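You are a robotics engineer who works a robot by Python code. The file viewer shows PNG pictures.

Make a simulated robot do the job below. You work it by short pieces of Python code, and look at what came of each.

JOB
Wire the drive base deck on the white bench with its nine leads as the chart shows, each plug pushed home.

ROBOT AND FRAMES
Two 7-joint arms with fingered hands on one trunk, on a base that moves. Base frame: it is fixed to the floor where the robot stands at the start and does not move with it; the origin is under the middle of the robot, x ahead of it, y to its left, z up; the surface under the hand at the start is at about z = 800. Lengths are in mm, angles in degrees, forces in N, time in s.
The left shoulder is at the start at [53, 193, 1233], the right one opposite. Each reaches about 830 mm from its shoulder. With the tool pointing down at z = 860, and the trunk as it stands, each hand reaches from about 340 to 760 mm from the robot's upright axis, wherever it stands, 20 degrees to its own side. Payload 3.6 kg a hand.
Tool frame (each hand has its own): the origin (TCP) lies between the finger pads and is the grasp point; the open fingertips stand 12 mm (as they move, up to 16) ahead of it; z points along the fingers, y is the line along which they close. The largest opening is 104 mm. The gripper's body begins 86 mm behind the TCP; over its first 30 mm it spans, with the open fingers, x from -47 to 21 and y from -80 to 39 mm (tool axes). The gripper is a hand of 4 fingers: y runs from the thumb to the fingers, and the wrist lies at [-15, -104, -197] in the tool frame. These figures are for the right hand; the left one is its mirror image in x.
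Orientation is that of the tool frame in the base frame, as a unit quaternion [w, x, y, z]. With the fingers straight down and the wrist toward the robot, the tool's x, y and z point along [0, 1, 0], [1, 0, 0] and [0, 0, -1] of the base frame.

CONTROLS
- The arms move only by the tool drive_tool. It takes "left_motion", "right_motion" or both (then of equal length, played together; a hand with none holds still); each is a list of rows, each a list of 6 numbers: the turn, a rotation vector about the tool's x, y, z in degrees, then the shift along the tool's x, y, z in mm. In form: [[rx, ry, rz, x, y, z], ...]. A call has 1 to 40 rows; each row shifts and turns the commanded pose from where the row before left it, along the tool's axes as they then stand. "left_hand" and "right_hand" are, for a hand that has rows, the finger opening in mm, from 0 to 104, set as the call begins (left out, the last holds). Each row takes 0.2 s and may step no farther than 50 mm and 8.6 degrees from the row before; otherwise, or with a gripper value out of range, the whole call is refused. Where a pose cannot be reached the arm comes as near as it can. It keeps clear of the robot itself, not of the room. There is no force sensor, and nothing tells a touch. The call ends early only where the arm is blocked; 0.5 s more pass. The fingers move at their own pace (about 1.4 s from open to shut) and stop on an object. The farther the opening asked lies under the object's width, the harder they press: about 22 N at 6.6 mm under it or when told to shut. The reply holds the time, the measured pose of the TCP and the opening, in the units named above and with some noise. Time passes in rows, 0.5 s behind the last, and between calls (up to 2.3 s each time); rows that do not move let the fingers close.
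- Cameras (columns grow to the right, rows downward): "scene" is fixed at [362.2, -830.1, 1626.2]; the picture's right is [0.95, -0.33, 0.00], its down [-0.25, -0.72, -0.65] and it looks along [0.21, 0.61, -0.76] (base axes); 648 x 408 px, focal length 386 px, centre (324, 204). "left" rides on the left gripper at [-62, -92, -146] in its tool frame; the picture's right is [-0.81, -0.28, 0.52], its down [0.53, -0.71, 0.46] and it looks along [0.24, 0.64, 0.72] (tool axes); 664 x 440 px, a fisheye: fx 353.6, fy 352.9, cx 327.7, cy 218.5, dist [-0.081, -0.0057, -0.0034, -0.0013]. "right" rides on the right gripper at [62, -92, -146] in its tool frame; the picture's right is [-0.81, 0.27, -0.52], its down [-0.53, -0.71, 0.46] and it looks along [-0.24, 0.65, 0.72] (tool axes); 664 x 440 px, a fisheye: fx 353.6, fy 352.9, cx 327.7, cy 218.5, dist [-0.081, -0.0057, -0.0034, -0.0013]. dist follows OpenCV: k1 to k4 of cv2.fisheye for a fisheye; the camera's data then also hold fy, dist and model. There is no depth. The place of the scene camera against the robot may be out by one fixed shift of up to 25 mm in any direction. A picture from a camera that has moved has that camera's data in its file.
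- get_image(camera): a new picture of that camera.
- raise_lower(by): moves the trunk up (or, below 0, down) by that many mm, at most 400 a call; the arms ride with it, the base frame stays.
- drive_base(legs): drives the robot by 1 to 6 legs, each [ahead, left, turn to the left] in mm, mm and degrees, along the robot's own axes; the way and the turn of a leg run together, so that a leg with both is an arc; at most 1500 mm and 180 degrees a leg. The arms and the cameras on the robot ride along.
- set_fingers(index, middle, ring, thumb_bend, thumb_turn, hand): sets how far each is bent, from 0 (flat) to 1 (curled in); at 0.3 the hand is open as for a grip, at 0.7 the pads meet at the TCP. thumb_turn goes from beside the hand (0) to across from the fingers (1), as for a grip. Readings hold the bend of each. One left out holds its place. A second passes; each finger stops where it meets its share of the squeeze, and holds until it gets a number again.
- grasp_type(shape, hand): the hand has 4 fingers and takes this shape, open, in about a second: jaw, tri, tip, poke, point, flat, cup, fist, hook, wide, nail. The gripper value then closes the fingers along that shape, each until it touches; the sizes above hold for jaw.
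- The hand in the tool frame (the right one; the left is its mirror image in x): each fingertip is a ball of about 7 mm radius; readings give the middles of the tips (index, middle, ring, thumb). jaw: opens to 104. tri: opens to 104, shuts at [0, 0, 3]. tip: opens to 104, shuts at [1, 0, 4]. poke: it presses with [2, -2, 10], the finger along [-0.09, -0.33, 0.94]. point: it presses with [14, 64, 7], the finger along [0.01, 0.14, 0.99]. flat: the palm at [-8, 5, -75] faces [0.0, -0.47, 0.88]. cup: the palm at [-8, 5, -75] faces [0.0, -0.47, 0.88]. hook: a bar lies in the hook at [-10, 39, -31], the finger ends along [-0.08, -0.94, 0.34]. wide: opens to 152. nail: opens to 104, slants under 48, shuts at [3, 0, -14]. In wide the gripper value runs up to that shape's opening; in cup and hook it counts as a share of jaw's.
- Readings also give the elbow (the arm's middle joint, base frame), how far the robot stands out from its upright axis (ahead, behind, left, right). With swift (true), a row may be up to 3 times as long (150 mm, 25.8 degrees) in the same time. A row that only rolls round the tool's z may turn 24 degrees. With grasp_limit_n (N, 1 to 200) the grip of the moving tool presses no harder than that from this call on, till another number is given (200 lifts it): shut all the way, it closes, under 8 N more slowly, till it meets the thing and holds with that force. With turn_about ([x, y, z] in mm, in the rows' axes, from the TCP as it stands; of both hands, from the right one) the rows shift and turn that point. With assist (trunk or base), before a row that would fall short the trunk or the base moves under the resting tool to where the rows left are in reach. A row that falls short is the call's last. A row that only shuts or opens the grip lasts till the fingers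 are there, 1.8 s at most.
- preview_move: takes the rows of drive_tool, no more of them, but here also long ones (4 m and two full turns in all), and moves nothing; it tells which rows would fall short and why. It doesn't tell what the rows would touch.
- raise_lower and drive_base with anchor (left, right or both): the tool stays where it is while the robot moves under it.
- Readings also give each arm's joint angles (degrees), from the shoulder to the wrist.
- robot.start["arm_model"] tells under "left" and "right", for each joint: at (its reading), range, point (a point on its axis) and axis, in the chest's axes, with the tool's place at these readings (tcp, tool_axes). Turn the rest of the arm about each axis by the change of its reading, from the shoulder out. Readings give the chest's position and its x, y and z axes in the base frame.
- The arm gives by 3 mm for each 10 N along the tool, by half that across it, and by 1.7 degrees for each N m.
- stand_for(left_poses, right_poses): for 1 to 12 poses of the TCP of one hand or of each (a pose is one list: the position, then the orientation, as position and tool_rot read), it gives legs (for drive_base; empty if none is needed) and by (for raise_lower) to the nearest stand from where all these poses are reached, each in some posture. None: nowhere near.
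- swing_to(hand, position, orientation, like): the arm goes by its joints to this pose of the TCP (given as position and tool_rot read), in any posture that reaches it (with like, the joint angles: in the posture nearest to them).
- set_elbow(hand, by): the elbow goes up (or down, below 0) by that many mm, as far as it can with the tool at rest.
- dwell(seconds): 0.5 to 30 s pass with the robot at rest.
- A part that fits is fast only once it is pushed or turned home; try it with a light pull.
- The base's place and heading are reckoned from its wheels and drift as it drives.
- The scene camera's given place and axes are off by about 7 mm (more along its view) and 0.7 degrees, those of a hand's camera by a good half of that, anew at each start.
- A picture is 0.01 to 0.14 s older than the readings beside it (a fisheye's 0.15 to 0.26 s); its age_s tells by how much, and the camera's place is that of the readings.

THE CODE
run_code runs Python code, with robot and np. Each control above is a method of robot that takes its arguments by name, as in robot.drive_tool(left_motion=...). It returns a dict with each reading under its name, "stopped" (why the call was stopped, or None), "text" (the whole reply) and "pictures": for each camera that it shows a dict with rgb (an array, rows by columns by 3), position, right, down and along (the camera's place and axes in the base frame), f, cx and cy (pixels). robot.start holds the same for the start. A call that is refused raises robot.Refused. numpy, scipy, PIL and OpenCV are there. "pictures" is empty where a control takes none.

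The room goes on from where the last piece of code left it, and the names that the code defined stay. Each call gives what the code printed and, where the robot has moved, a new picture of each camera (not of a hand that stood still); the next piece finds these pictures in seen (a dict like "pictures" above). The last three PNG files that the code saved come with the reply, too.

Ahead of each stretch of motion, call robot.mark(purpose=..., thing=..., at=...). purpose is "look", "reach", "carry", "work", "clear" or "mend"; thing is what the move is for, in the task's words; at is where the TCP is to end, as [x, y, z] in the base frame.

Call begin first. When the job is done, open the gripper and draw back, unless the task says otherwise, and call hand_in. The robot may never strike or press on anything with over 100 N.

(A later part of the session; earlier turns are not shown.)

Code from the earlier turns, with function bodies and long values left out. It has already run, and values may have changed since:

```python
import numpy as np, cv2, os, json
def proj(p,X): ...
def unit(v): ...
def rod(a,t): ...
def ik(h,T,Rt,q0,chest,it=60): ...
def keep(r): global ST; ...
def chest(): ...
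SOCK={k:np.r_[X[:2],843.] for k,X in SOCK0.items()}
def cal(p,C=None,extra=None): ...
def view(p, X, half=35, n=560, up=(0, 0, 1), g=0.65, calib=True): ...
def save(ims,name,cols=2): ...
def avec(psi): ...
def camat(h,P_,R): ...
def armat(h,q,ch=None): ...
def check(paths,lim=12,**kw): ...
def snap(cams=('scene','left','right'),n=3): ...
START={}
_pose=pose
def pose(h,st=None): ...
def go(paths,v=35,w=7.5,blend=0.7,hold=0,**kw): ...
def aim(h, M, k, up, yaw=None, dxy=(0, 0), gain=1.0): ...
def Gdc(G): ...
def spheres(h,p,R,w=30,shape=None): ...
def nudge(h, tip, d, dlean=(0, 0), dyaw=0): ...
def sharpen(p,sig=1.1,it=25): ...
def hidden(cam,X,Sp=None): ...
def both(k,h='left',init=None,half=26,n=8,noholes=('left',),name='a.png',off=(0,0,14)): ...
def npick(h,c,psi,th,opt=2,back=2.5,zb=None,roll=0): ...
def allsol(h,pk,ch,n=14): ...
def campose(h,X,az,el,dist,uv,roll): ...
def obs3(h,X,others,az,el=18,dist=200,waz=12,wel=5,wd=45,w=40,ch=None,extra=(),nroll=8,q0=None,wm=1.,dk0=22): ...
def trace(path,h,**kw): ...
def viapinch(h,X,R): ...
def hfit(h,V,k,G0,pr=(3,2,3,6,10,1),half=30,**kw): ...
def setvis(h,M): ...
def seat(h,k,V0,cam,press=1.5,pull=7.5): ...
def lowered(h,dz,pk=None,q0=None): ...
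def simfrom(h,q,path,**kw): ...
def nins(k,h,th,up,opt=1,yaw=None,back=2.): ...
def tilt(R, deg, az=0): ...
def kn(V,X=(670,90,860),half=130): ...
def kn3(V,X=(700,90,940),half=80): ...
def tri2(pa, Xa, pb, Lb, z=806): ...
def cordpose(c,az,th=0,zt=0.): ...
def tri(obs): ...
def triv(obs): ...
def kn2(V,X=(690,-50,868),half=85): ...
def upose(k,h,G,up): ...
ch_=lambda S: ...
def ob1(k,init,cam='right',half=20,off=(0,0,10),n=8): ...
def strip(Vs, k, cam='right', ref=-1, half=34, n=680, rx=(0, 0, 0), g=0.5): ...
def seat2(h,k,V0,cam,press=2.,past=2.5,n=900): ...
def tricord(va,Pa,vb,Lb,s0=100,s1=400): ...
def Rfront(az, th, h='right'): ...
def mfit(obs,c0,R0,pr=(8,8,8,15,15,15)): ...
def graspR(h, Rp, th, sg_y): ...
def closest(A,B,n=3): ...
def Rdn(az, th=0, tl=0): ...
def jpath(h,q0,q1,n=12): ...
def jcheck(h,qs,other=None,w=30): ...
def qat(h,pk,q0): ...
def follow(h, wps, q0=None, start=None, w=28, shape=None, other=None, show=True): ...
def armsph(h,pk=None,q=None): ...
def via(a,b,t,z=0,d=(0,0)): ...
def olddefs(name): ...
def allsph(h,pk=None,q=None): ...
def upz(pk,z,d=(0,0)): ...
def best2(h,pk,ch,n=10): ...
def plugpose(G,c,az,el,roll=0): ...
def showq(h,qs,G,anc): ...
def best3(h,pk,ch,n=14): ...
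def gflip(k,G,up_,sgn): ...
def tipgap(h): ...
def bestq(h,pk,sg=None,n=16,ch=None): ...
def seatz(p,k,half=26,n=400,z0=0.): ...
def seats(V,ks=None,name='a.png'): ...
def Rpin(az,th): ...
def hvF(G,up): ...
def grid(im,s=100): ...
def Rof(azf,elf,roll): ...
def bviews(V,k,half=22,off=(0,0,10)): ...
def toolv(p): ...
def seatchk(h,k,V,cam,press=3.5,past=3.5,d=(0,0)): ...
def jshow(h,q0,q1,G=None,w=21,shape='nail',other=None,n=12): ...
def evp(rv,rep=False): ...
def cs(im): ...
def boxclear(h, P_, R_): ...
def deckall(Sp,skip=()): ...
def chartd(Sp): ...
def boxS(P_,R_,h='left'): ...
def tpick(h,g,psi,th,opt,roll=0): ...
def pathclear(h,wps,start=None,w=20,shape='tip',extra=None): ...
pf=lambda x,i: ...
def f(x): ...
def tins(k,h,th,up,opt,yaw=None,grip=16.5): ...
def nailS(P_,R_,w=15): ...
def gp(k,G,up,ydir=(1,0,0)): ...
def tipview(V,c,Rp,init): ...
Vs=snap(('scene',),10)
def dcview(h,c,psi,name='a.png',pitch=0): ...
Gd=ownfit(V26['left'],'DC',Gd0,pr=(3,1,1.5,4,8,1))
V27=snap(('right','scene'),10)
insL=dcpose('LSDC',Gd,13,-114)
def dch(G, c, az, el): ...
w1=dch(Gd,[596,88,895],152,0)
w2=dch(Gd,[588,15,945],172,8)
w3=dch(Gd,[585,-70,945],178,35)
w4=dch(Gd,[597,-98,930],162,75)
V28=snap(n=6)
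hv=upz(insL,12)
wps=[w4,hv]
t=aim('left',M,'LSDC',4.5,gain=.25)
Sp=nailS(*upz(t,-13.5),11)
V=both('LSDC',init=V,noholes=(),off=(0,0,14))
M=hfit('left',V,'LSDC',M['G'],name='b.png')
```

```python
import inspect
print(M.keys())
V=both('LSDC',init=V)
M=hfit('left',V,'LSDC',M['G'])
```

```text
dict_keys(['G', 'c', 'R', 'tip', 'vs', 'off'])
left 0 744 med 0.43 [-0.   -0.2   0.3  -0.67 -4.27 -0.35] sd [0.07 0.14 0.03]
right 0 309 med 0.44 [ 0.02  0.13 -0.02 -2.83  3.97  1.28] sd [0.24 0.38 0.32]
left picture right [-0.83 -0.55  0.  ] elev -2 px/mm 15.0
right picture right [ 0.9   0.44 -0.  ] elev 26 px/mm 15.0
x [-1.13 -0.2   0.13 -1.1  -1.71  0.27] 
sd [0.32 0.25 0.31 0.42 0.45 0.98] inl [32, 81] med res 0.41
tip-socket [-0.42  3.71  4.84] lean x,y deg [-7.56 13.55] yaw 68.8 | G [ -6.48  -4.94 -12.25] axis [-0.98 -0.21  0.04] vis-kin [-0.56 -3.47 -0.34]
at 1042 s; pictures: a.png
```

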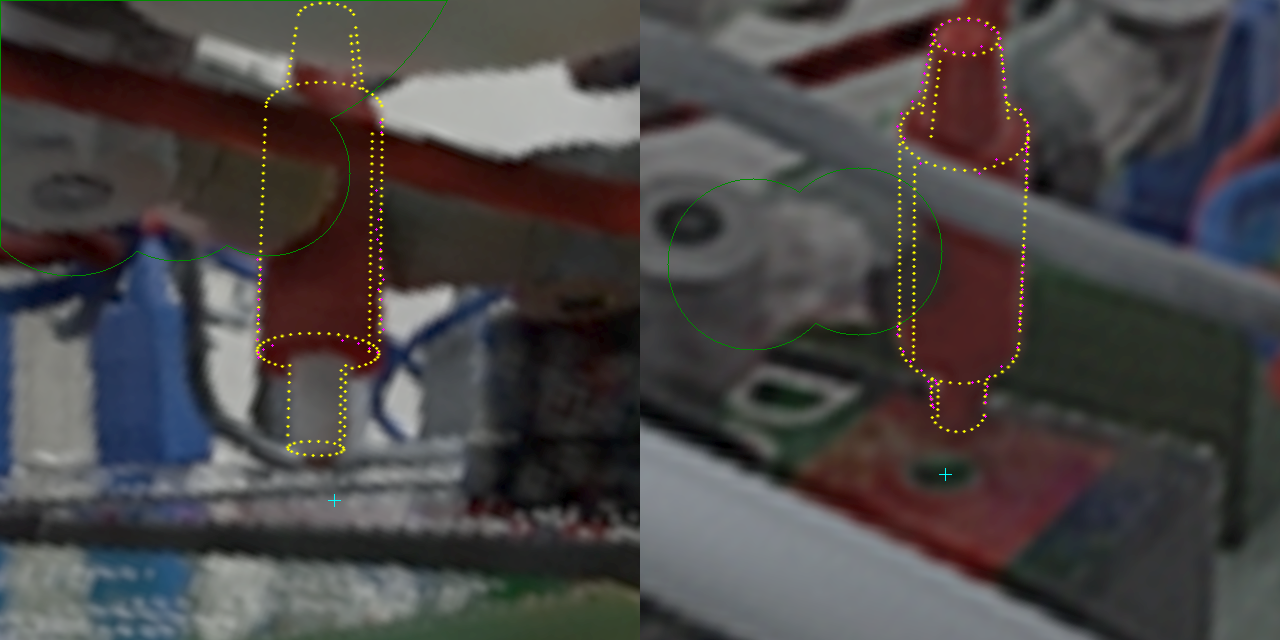

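```python
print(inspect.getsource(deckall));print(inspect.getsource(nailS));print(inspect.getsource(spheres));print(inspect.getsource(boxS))
S0=dict(START)
for g in (0,.3,.5,.7,1.):
    pk=aim('left',M,'LSDC',-9.2,gain=g);Sp=spheres('left',*pk,10,'nail');c=camat('left',*pk)['position'];B=boxS(*pk,'left')
    q,e,pts=ik('left',*pk,np.array(ST['left_joint angles'],float),chest(),60);A=armat('left',q)
    print(g,pk[0].round(),'cam',c.round(),'low',(Sp[:,2]-Sp[:,3]).min().round(),'box low',(B[:,2]-B[:,3]).min().round(),'arm low',(A[:,2]-A[:,3]).min().round(),deckall(Sp),deckall(B),q.round(),'%.1f'%e)
START.clear();START.update(S0)
Vs=snap(('scene',),4);save([view(Vs['scene'],np.array([600,-20,840.]),200,900)['rgb'],cv2.resize(V['left']['rgb'],None,fx=1.5,fy=1.5)],'a.png')
```

```text
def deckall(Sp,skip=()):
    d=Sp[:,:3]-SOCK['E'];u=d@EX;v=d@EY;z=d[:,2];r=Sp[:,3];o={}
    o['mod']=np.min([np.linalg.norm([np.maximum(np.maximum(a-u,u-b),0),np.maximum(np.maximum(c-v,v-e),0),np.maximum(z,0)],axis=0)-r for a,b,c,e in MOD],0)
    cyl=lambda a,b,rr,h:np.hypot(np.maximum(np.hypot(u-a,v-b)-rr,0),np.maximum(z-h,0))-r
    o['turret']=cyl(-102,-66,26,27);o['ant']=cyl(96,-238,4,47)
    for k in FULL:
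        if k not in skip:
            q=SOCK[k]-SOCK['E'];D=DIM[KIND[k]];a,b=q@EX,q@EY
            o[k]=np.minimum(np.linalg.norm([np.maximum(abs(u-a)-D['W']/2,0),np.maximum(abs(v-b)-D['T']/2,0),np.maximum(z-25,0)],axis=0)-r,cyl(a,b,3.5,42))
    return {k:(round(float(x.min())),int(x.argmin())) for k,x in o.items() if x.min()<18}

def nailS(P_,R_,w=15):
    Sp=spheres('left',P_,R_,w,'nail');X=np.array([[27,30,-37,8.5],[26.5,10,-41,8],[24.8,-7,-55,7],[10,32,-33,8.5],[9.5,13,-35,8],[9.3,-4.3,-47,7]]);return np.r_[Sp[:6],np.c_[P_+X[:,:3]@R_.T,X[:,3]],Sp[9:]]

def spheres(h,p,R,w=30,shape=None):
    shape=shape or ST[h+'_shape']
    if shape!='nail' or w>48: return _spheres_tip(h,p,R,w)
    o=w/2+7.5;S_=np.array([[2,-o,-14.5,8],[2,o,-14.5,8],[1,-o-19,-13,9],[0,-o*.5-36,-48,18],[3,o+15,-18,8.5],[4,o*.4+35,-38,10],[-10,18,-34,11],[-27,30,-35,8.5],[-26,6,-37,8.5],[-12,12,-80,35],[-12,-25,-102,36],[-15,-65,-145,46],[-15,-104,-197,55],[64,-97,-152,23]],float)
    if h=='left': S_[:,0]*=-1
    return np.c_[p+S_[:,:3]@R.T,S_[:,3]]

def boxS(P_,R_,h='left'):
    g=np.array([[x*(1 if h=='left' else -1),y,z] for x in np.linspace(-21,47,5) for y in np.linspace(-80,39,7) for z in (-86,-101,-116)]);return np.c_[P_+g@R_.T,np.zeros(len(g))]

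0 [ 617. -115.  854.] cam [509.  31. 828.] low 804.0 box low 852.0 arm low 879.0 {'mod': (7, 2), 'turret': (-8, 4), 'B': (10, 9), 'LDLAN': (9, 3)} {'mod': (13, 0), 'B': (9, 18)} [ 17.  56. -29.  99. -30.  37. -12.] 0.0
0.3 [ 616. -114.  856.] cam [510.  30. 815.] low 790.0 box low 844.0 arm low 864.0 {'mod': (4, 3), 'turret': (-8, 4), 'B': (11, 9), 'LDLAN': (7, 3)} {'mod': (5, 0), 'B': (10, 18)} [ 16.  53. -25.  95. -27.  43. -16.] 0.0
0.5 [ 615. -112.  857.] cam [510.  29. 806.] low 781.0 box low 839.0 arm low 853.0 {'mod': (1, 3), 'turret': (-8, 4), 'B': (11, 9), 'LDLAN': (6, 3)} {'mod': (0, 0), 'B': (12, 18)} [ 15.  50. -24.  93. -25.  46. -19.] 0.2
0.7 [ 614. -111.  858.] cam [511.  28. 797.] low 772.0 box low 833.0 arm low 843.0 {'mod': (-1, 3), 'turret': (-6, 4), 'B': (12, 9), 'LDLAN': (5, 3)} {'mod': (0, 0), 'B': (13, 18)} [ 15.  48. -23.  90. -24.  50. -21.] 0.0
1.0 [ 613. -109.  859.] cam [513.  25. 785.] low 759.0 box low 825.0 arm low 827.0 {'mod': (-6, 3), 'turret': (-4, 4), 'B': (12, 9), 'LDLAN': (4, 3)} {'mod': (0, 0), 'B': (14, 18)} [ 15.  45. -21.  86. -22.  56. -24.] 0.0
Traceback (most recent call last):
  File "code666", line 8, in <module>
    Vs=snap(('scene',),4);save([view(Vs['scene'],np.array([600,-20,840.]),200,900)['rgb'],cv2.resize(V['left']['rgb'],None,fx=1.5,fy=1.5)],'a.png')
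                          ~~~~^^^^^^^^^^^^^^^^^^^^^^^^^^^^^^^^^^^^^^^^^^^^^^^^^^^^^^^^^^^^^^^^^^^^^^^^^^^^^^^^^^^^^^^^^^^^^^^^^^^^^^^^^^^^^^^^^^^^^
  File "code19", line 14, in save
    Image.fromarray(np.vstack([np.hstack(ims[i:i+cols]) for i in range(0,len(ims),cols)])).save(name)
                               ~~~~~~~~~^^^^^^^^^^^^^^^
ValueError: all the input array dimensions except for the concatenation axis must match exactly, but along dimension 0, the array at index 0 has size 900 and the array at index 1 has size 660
at 1042 s; pictures: none, as the robot has not moved
```

```python
robot.mark(purpose='carry',thing='red DC plug to LASER SCANNER DC',at=[617,-112,866])
P_,R_=pose('left');print(P_,_pose('left')[0])
go({'left':[(P_+[0.5,-4.0,-2.0],R_)]},v=3,hold=1)
V=both('LSDC',init=V,name='b.png')
M=hfit('left',V,'LSDC',M['G'])
```

```text
[ 614.3  -109.31  868.87] [ 617.  -108.2  868.6]
left at [ 616.8 -112.3  865.8] err [ 2.    1.01 -1.07] 0.42 deg w 2.2 q [ 17.  58. -28. 100. -29.  37. -11.] elbow [248.9, 154.2, 1052.2] t 1043.5
left 0 782 med 0.43 [-0.04 -0.12  0.13 -0.53 -3.69 -0.02] sd [0.07 0.12 0.03]
right 0 302 med 0.43 [ 0.09  0.16 -0.02 -2.67  4.15  0.89] sd [0.23 0.37 0.32]
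left picture right [-0.83 -0.56  0.  ] elev -3 px/mm 15.0
right picture right [ 0.9   0.44 -0.  ] elev 26 px/mm 15.0
x [-2.49  0.4  -1.14  6.35  1.26 -0.24] 
sd [0.33 0.25 0.31 0.42 0.41 0.95] inl [25, 71] med res 0.35
tip-socket [-0.07 -3.57  4.41] lean x,y deg [-8.98  7.34] yaw 70.3 | G [ -4.08  -4.06 -11.2 ] axis [-0.99 -0.1   0.07] vis-kin [-0.69 -2.94  0.3 ]
at 1044 s; pictures: scene, left, b.png, a.png
```

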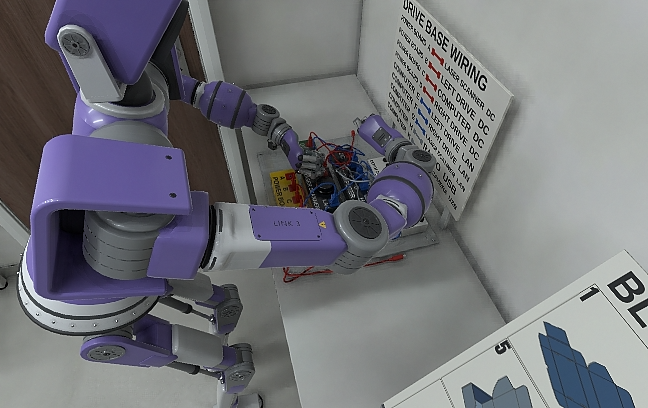

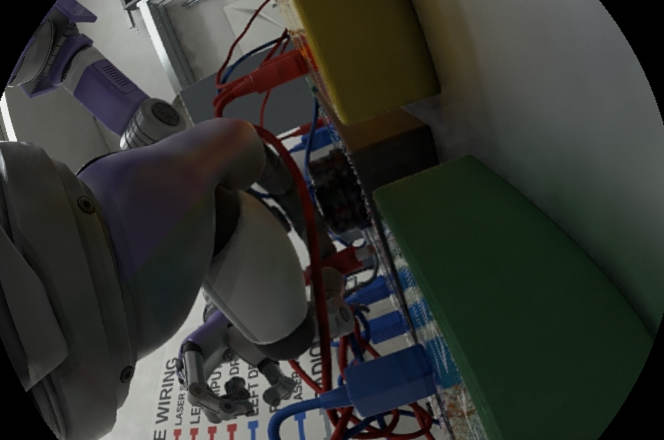

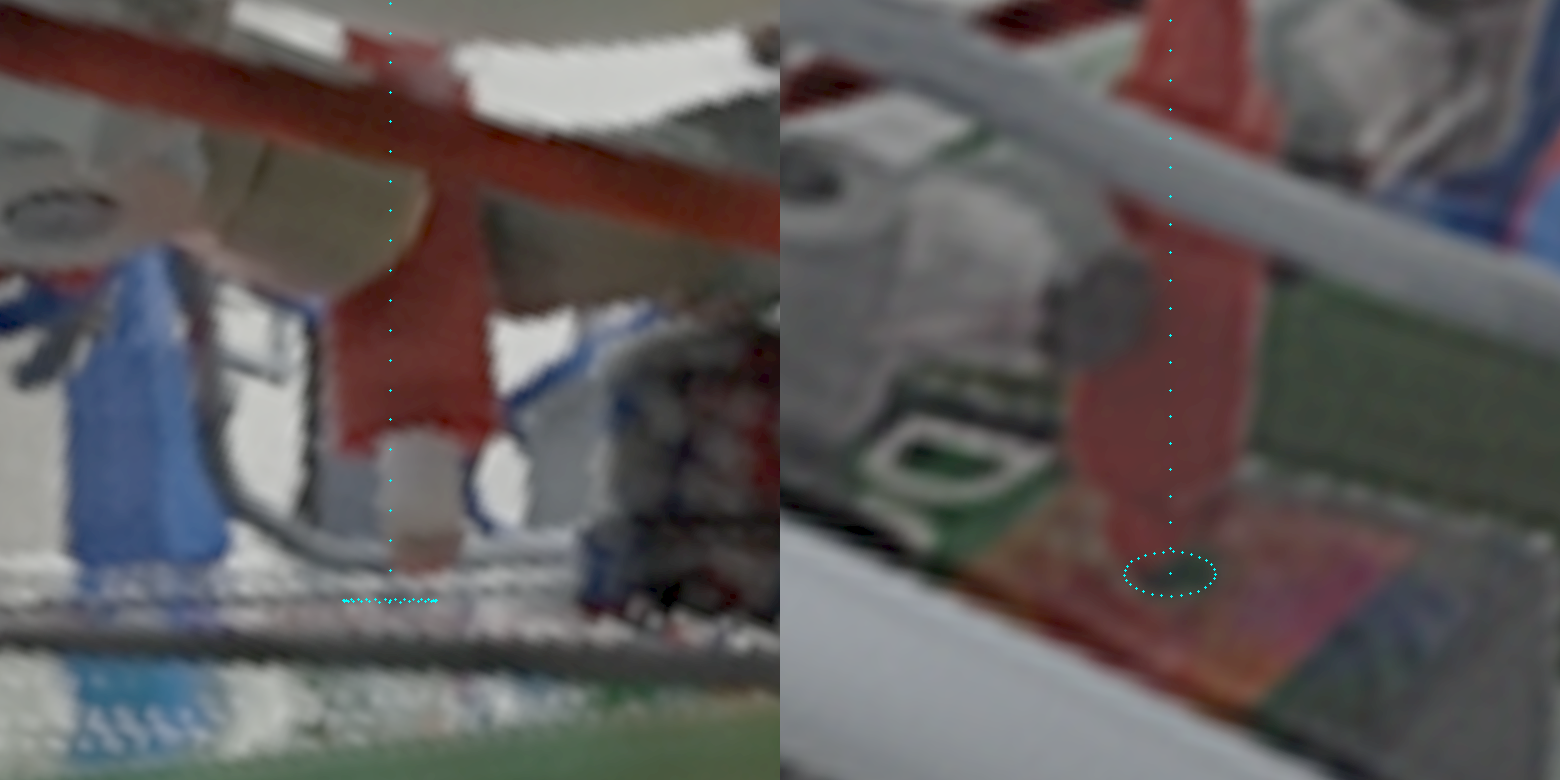

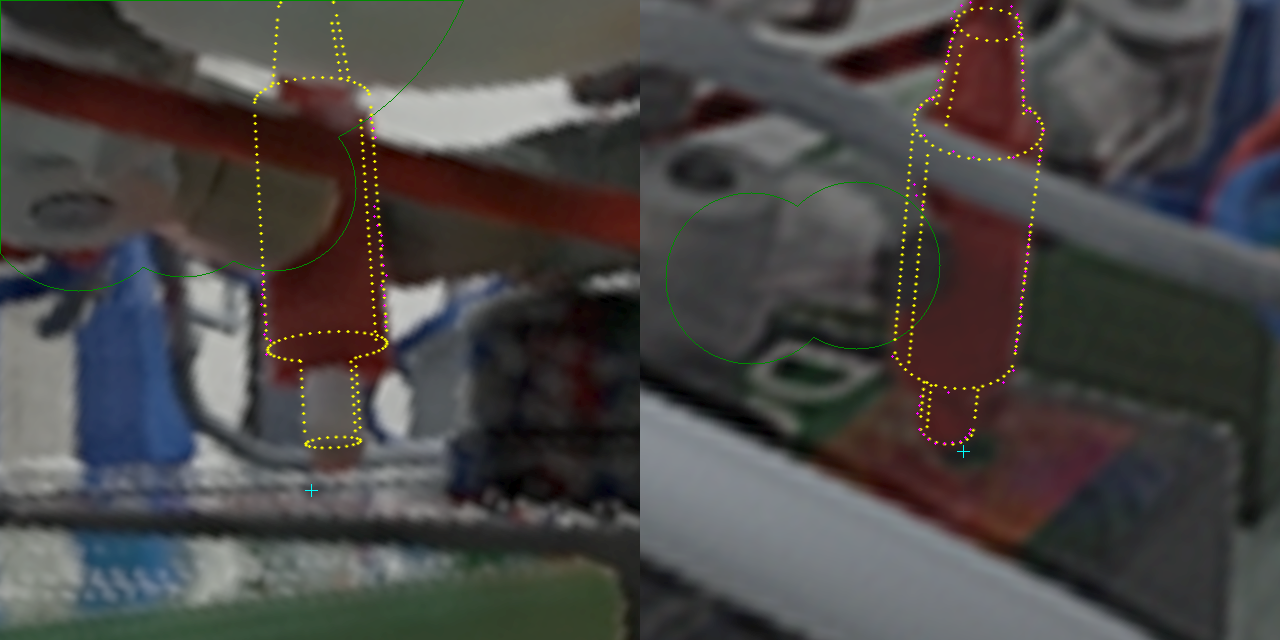

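```python
print(ST['left_fingertips'],tipgap('left'))
G0=(np.array([-6.2,-4.5,-12.]),Gdc((None,np.c_[unit(np.array([-.98,-.12,.03])),[0,1,0],[0,0,1]]))[1])
M2=hfit('left',V,'LSDC',G0,pr=(1.5,1.5,2,4,6,1),ranges=(2.5,2,1.5,1.2,1),name='b.png')
ims=[]
for c in V:
    pp=sharpen(V[c],1.0,12) if c=='right' else V[c];v=view(cal(pp,extra=pp['pnp']),SOCK['LSDC']+[0,0,5],12,780,calib=False,g=.5);im=v['rgb'].copy()
    t=np.linspace(0,6.28,30);O=SOCK['LSDC']+3.1*np.c_[np.cos(t),np.sin(t),0*t]
    for u in np.r_[proj(v,O),proj(v,SOCK['LSDC']+np.arange(0,15,1.)[:,None]*[0,0,1])]: cv2.circle(im,(int(round(u[0])),int(round(u[1]))),1,(0,255,255),-1)
    ims.append(im)
save(ims,'a.png')
```

```text
[[-5.0, 7.9, -13.0], [7.7, -2.1, -58.4], [24.6, -4.3, -66.0], [-2.2, -11.6, -14.4]] 19.7
x [-1.54  0.36 -1.11 -0.65 -0.24 -0.04] 
sd [0.27 0.24 0.28 0.38 0.36 0.96] inl [28, 70] med res 0.34
tip-socket [-0.54 -2.79  3.99] lean x,y deg [-10.29   9.83] yaw 67.9 | G [ -4.68  -3.95 -10.93] axis [-0.99 -0.13  0.03] vis-kin [-0.69 -2.94  0.3 ]
at 1044 s; pictures: b.png, a.png
```

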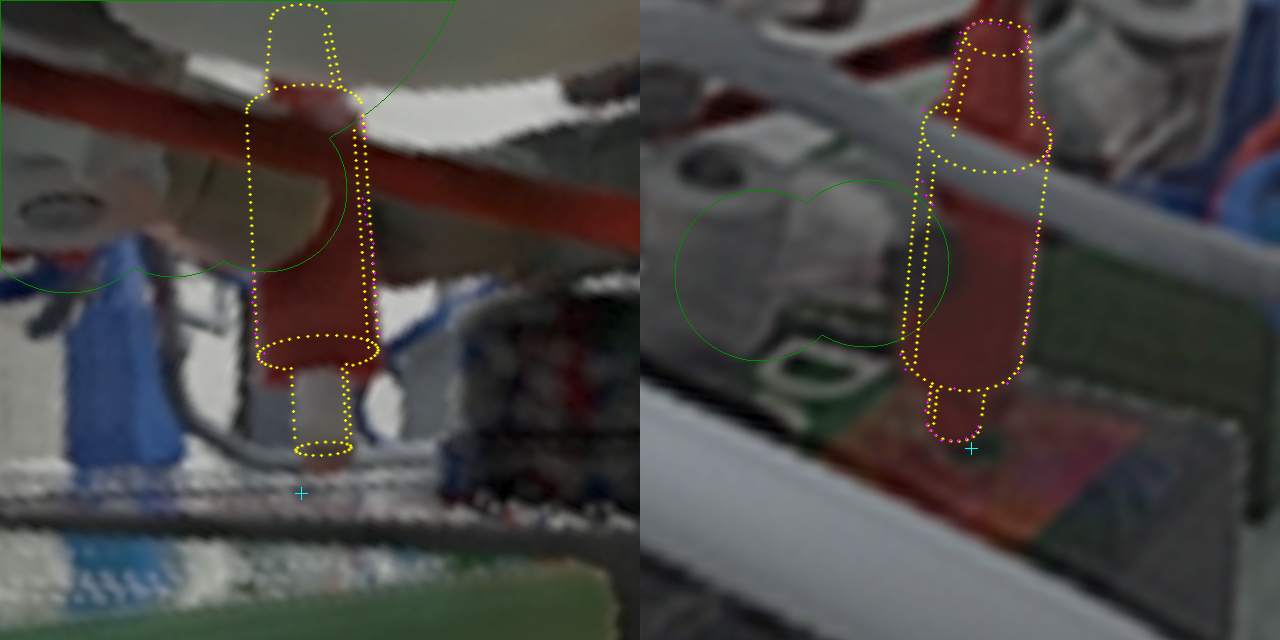

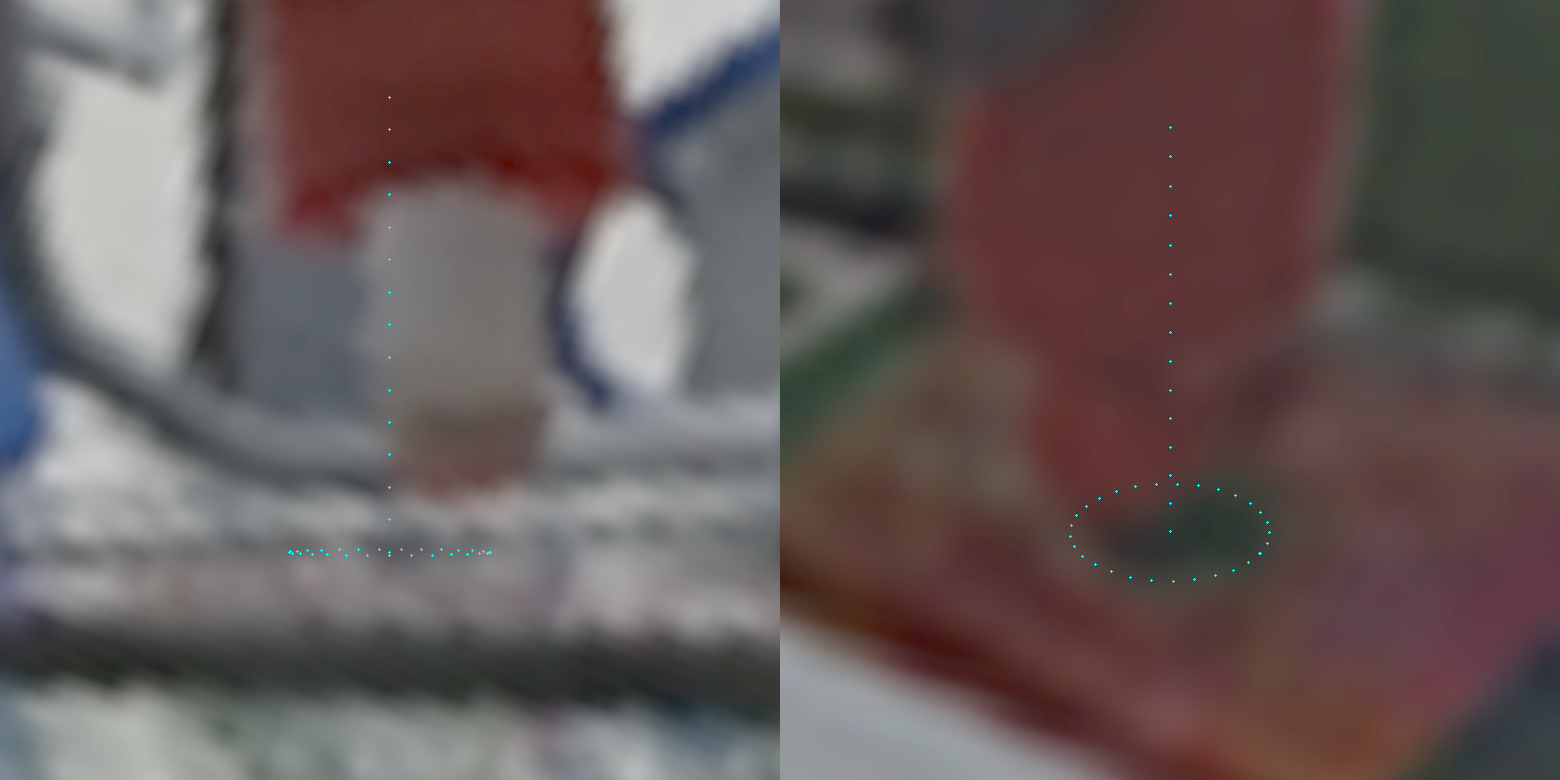

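```python
tip=SOCK['LSDC']+[-1,-2.5,2.85]-M2['off']
P_,R_=pose('left');Pm,Rm=_pose('left');tipc=tip+(P_-Pm)
pk=nudge('left',tipc,[1.0,2.2,-1.2],dlean=(2.6,1.4))
go({'left':[pk]},v=3,w=1.5,hold=1);print(tipgap('left'))
V=both('LSDC',init=V,name='b.png',half=16,off=(0,0,8))
M=hfit('left',V,'LSDC',G0,pr=(1.5,1.5,2,4,6,1),ranges=(2.5,2,1.5,1.2,1))
```

```text
left at [ 617.6 -109.   864.8] err [ 2.89  2.7  -1.16] 0.25 deg w 2.1 q [ 16.  57. -27. 100. -30.  37. -13.] elbow [244.5, 154.7, 1047.8] t 1045.0
20.0
left 0 832 med 0.51 [-0.09 -0.11  0.2  -1.21 -4.09  0.19] sd [0.07 0.16 0.02]
right 0 305 med 0.39 [ 0.02  0.18 -0.04 -2.75  4.13  1.31] sd [0.24 0.37 0.32]
left picture right [-0.84 -0.55  0.  ] elev -2 px/mm 24.4
right picture right [ 0.9   0.44 -0.  ] elev 27 px/mm 24.4
x [ 1.06 -0.61  0.26  2.23  6.18  0.23] 
sd [0.15 0.18 0.23 0.38 0.48 0.98] inl [38, 75] med res 0.40
tip-socket [ 1.53 -0.15  0.24] lean x,y deg [-3.4   5.83] yaw 68.4 | G [ -7.19  -5.24 -12.23] axis [-0.99 -0.08  0.14] vis-kin [-0.94 -4.02  0.43]
at 1045 s; pictures: scene, b.png, a.png
```

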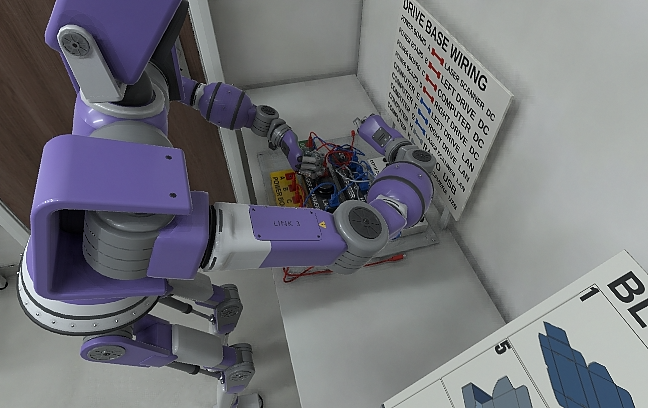

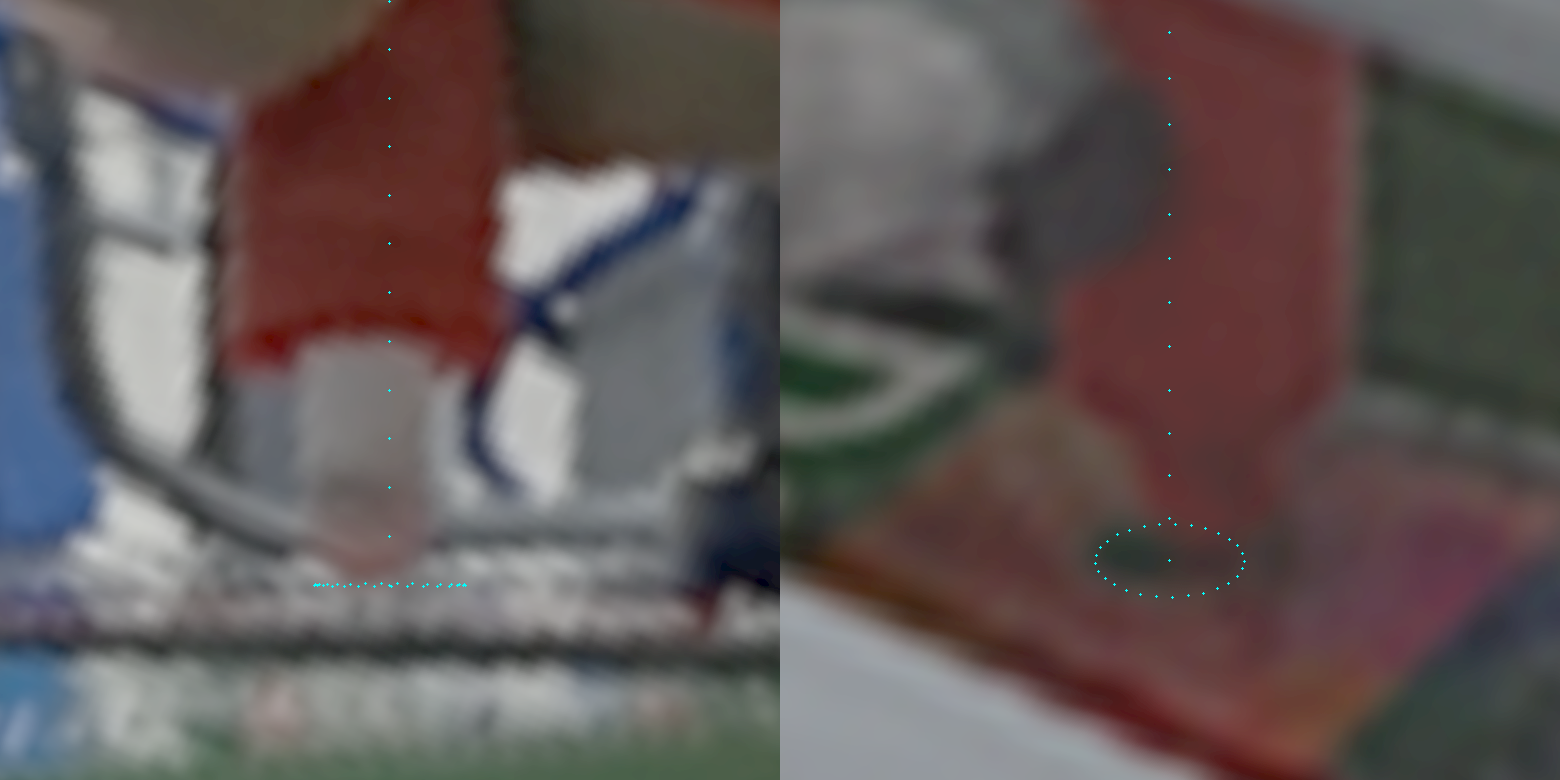

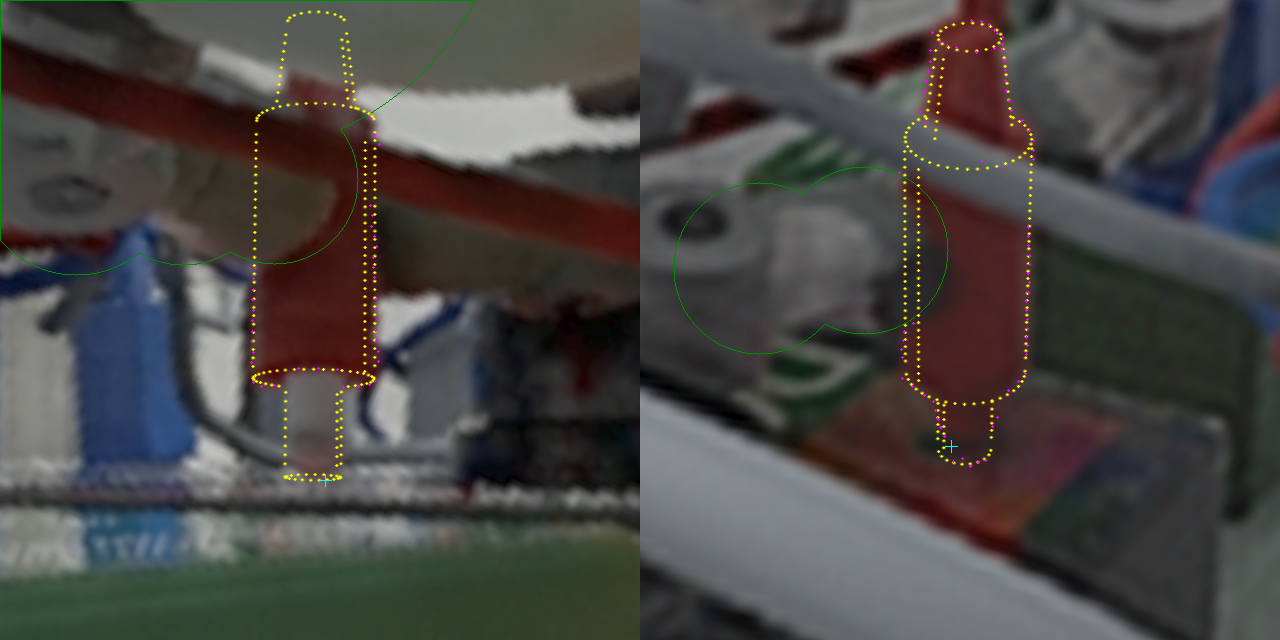

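```python
robot.mark(purpose='work',thing='push red DC plug into LASER SCANNER DC',at=[617,-110,855])
P_,R_=pose('left')
go({'left':[(P_+[-0.8,-0.7,-0.6],R_),(P_+[-0.9,-0.6,-4.2],R_)]},v=1.4,hold=1);print(tipgap('left'))
V=both('LSDC',init=V,name='b.png',half=20,off=(0,0,10))
```

```text
left at [ 618.  -111.5  862.3] err [4.19 0.8  0.54] 0.15 deg w 1.9 q [ 16.  57. -27. 100. -30.  37. -14.] elbow [242.6, 150.4, 1047.6] t 1046.7
19.9
left 0 1032 med 0.62 [-0.03 -0.04  0.1  -1.63 -3.02  0.28] sd [0.06 0.14 0.02]
right 0 303 med 0.40 [ 0.04  0.17 -0.05 -2.66  4.29  1.08] sd [0.24 0.36 0.32]
left picture right [-0.83 -0.55  0.  ] elev -3 px/mm 19.5
right picture right [ 0.9   0.44 -0.  ] elev 27 px/mm 19.5
at 1047 s; pictures: scene, b.png
```

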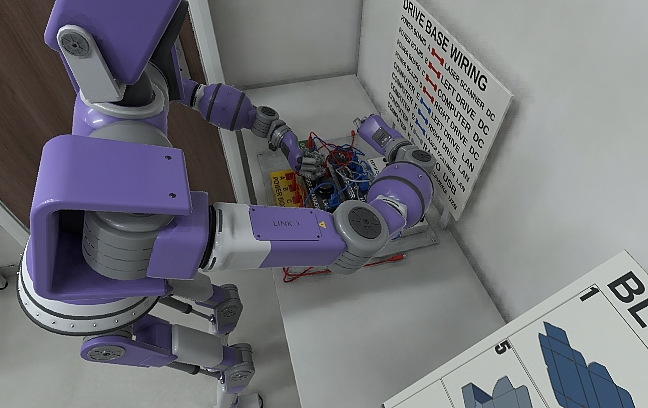

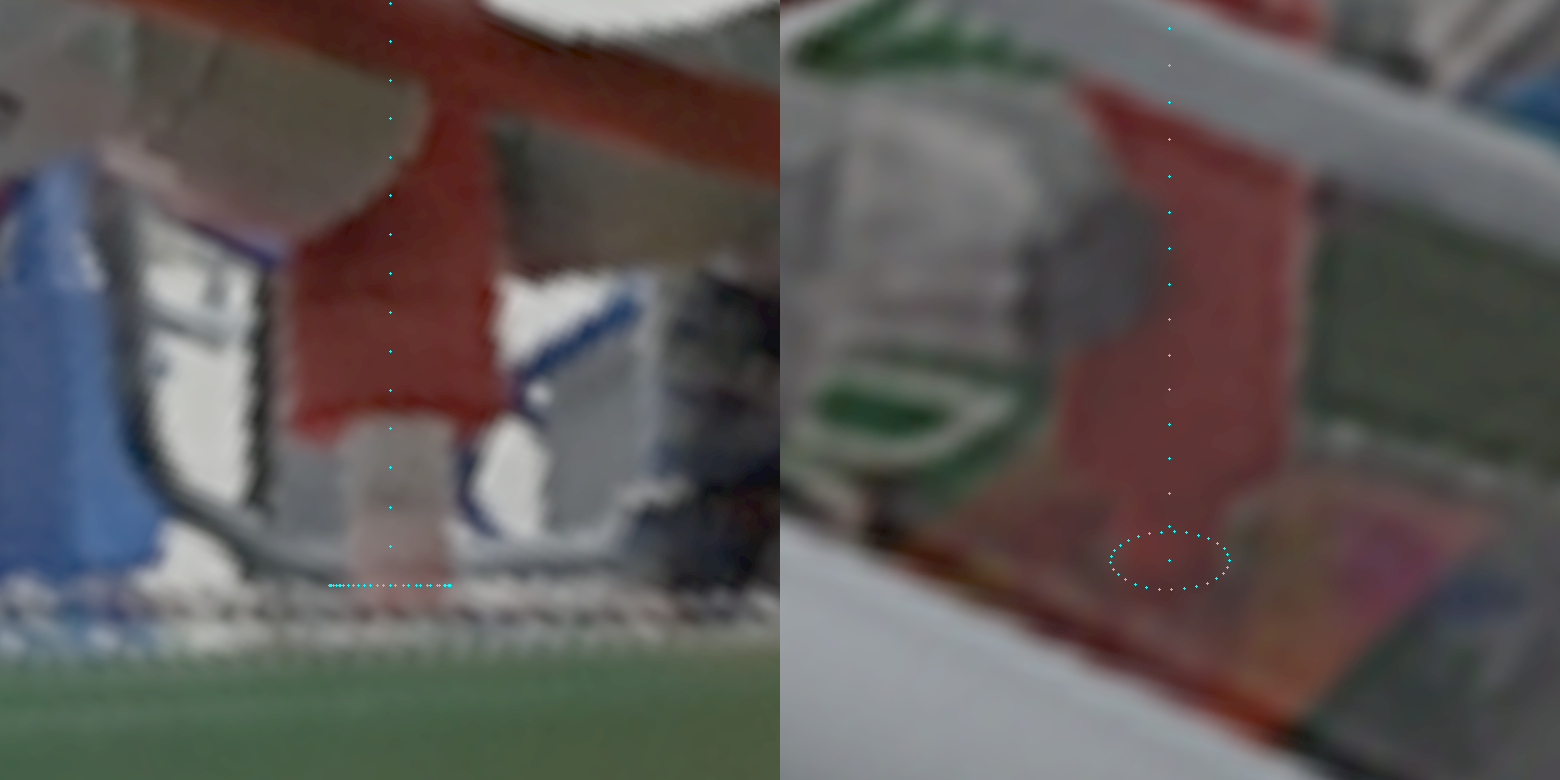

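```python
P_,R_=pose('left');g_=P_+R_@np.array([-4,-3,-12.])
dR=rod(avec(30),np.radians(1.5)); print('cam before',camat('left',P_,R_)['position'],'after',camat('left',g_+dR@(P_-g_),dR@R_)['position'])
P2=g_+dR@(P_-g_)
go({'left':[(P_+[0,0.3,-2.0],R_),(P2+[-1.2,1.6,-5.5],dR@R_)]},v=1.4,w=1,hold=1);print(tipgap('left'))
V=both('LSDC',init=V,name='b.png',half=20,off=(0,0,10))
```

```text
cam before [507.51  34.7  835.  ] after [507.21  35.24 839.42]
left at [ 617.1 -109.1  859.4] err [4.48 1.62 3.46] 0.62 deg w 1.9 q [ 17.  58. -28. 100. -31.  36. -13.] elbow [244.5, 153.3, 1047.2] t 1048.6
20.8
left 0 899 med 0.52 [ 0.   -0.    0.22 -0.89 -4.46 -0.29] sd [0.07 0.14 0.03]
right 0 298 med 0.36 [ 0.07  0.14 -0.02 -2.58  4.51  0.79] sd [0.21 0.36 0.29]
left picture right [-0.83 -0.55  0.  ] elev -3 px/mm 19.5
right picture right [ 0.9   0.44 -0.  ] elev 27 px/mm 19.5
at 1049 s; pictures: scene, left, b.png
```

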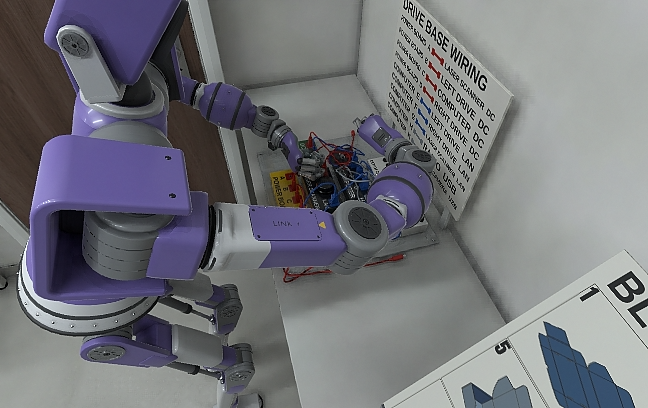

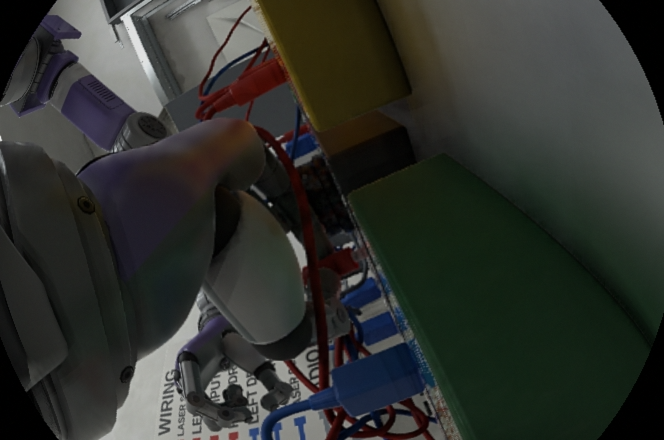

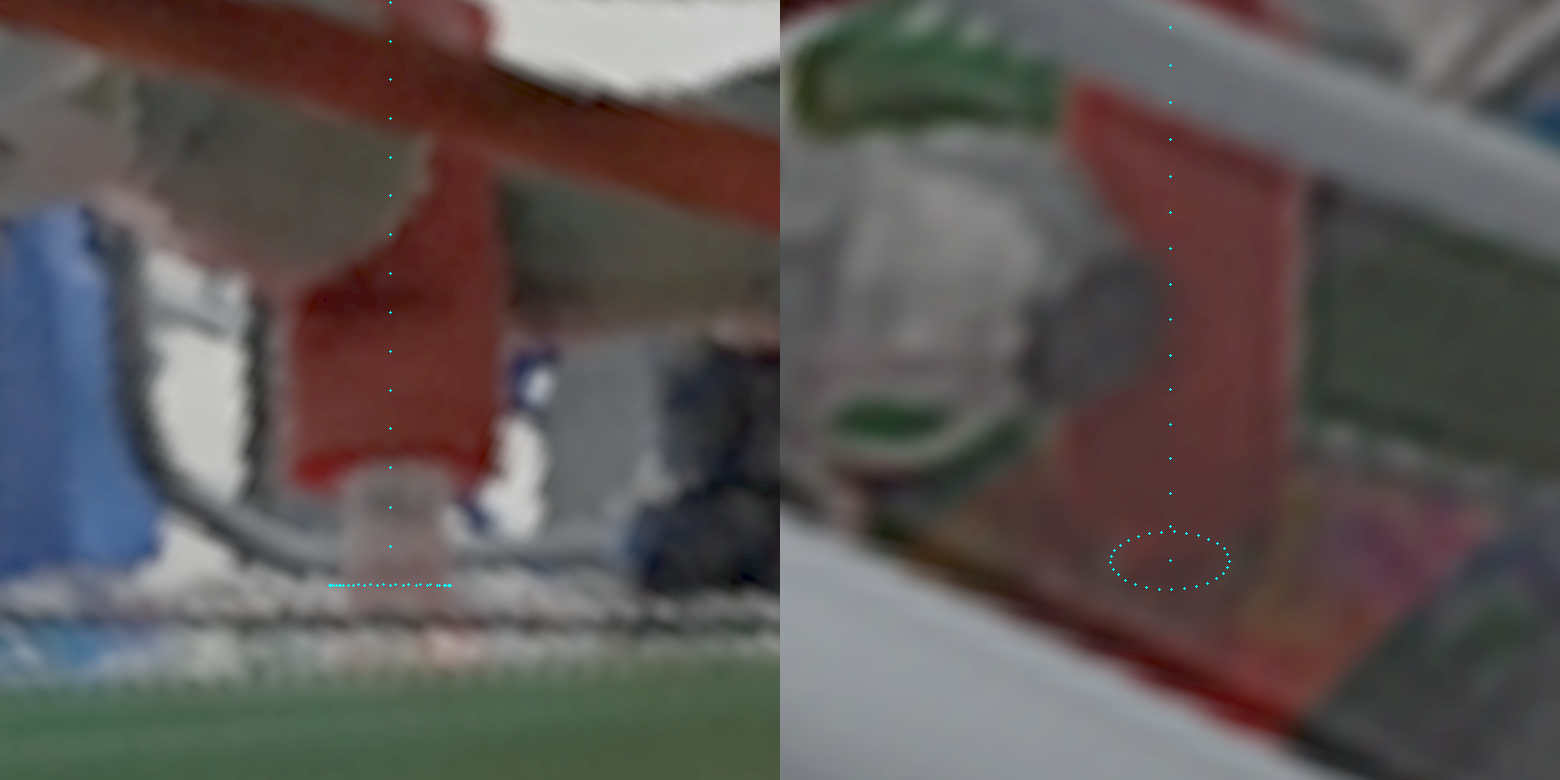

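```python
P_,R_=pose('left');g_=P_+R_@np.array([-4,-3,-12.])
dR=rod(avec(30),np.radians(1.0));P2=g_+dR@(P_-g_)
go({'left':[(P_+[-0.9,1.4,-1.5],R_),(P2+[-1.2,2.2,-6],dR@R_)]},v=1.4,w=1,hold=1);print(tipgap('left'),camat('left',*_pose('left'))['position'])
V=both('LSDC',init=V,name='b.png',half=20,off=(0,0,10))
```

```text
left at [ 613.9 -107.6  851.2] err [2.48 0.93 1.47] 0.45 deg w 2.0 q [ 17.  58. -29. 100. -31.  36. -12.] elbow [246.7, 156.7, 1052.6] t 1050.6
18.6 [508.28  41.11 832.34]
left 0 1071 med 0.53 [ 0.14  0.38  0.02 -0.83 -3.46  1.38] sd [0.06 0.11 0.02]
right 0 301 med 0.30 [ 0.1   0.19  0.01 -2.94  4.39  0.63] sd [0.22 0.36 0.31]
left picture right [-0.84 -0.55  0.  ] elev -4 px/mm 19.5
right picture right [ 0.9   0.44 -0.  ] elev 27 px/mm 19.5
at 1051 s; pictures: scene, left, b.png
```

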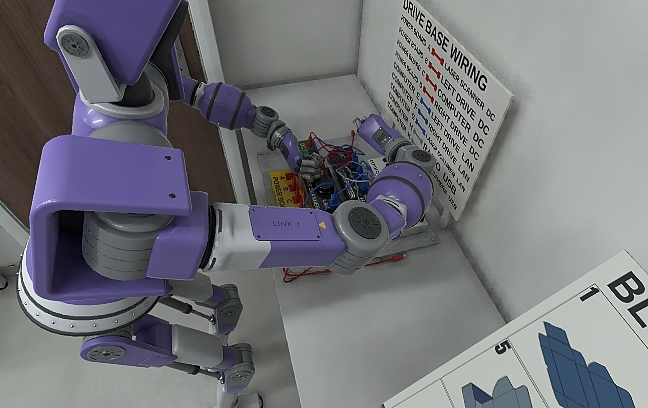

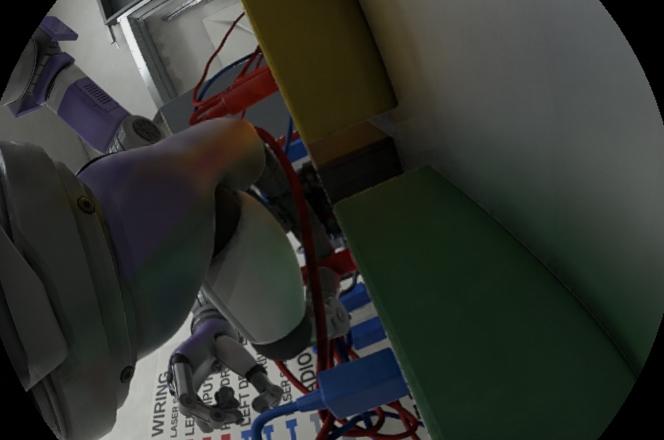

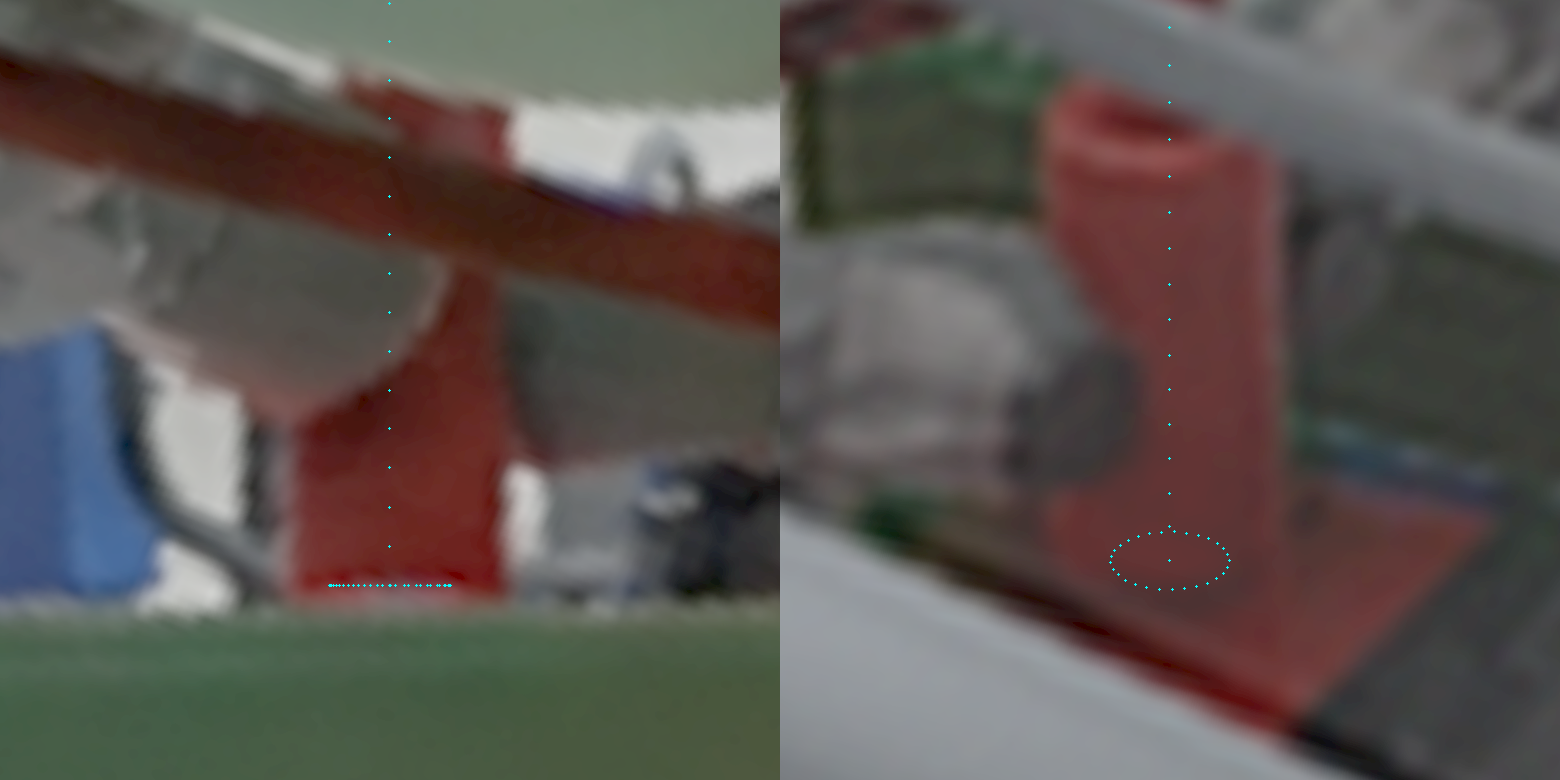

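```python
print(seatz(V['right'],'LSDC')[0],seatz(V['left'],'LSDC')[0])
Va,Vb=seatchk('left','LSDC',V,'right',press=3,past=3.)
```

```text
[-0.05 -0.04  0.45] [-0.24 -0.14 -0.94]
left at [ 614.  -107.7  850.7] err [2.58 0.83 3.97] 0.49 deg w 2.2 q [ 18.  58. -29.  99. -31.  36. -12.] elbow [245.8, 152.4, 1048.1] t 1051.5
right 0 293 med 0.33 [ 0.01  0.16 -0.04 -2.95  4.19  1.63] sd [0.24 0.35 0.3 ]
pressed [-0.07 -0.03 -1.08] [[-3.2, 7.8, -13.8], [7.7, -2.1, -58.4], [25.0, -4.1, -64.6], [0.4, -10.4, -15.3]]
left at [ 615.6 -106.8  852.9] err [ 4.18  1.73 -0.8 ] 0.48 deg w 2.2 q [ 17.  58. -29. 100. -31.  36. -12.] elbow [243.7, 155.3, 1048.8] t 1052.6
right 0 291 med 0.37 [-0.07  0.24 -0.12 -2.47  4.67  1.79] sd [0.28 0.38 0.31]
pulled [0.16 0.09 1.08] [[-3.2, 7.8, -13.8], [7.7, -2.1, -58.4], [25.0, -4.1, -64.6], [-0.4, -11.9, -14.8]]
at 1053 s; pictures: scene, a.png
```

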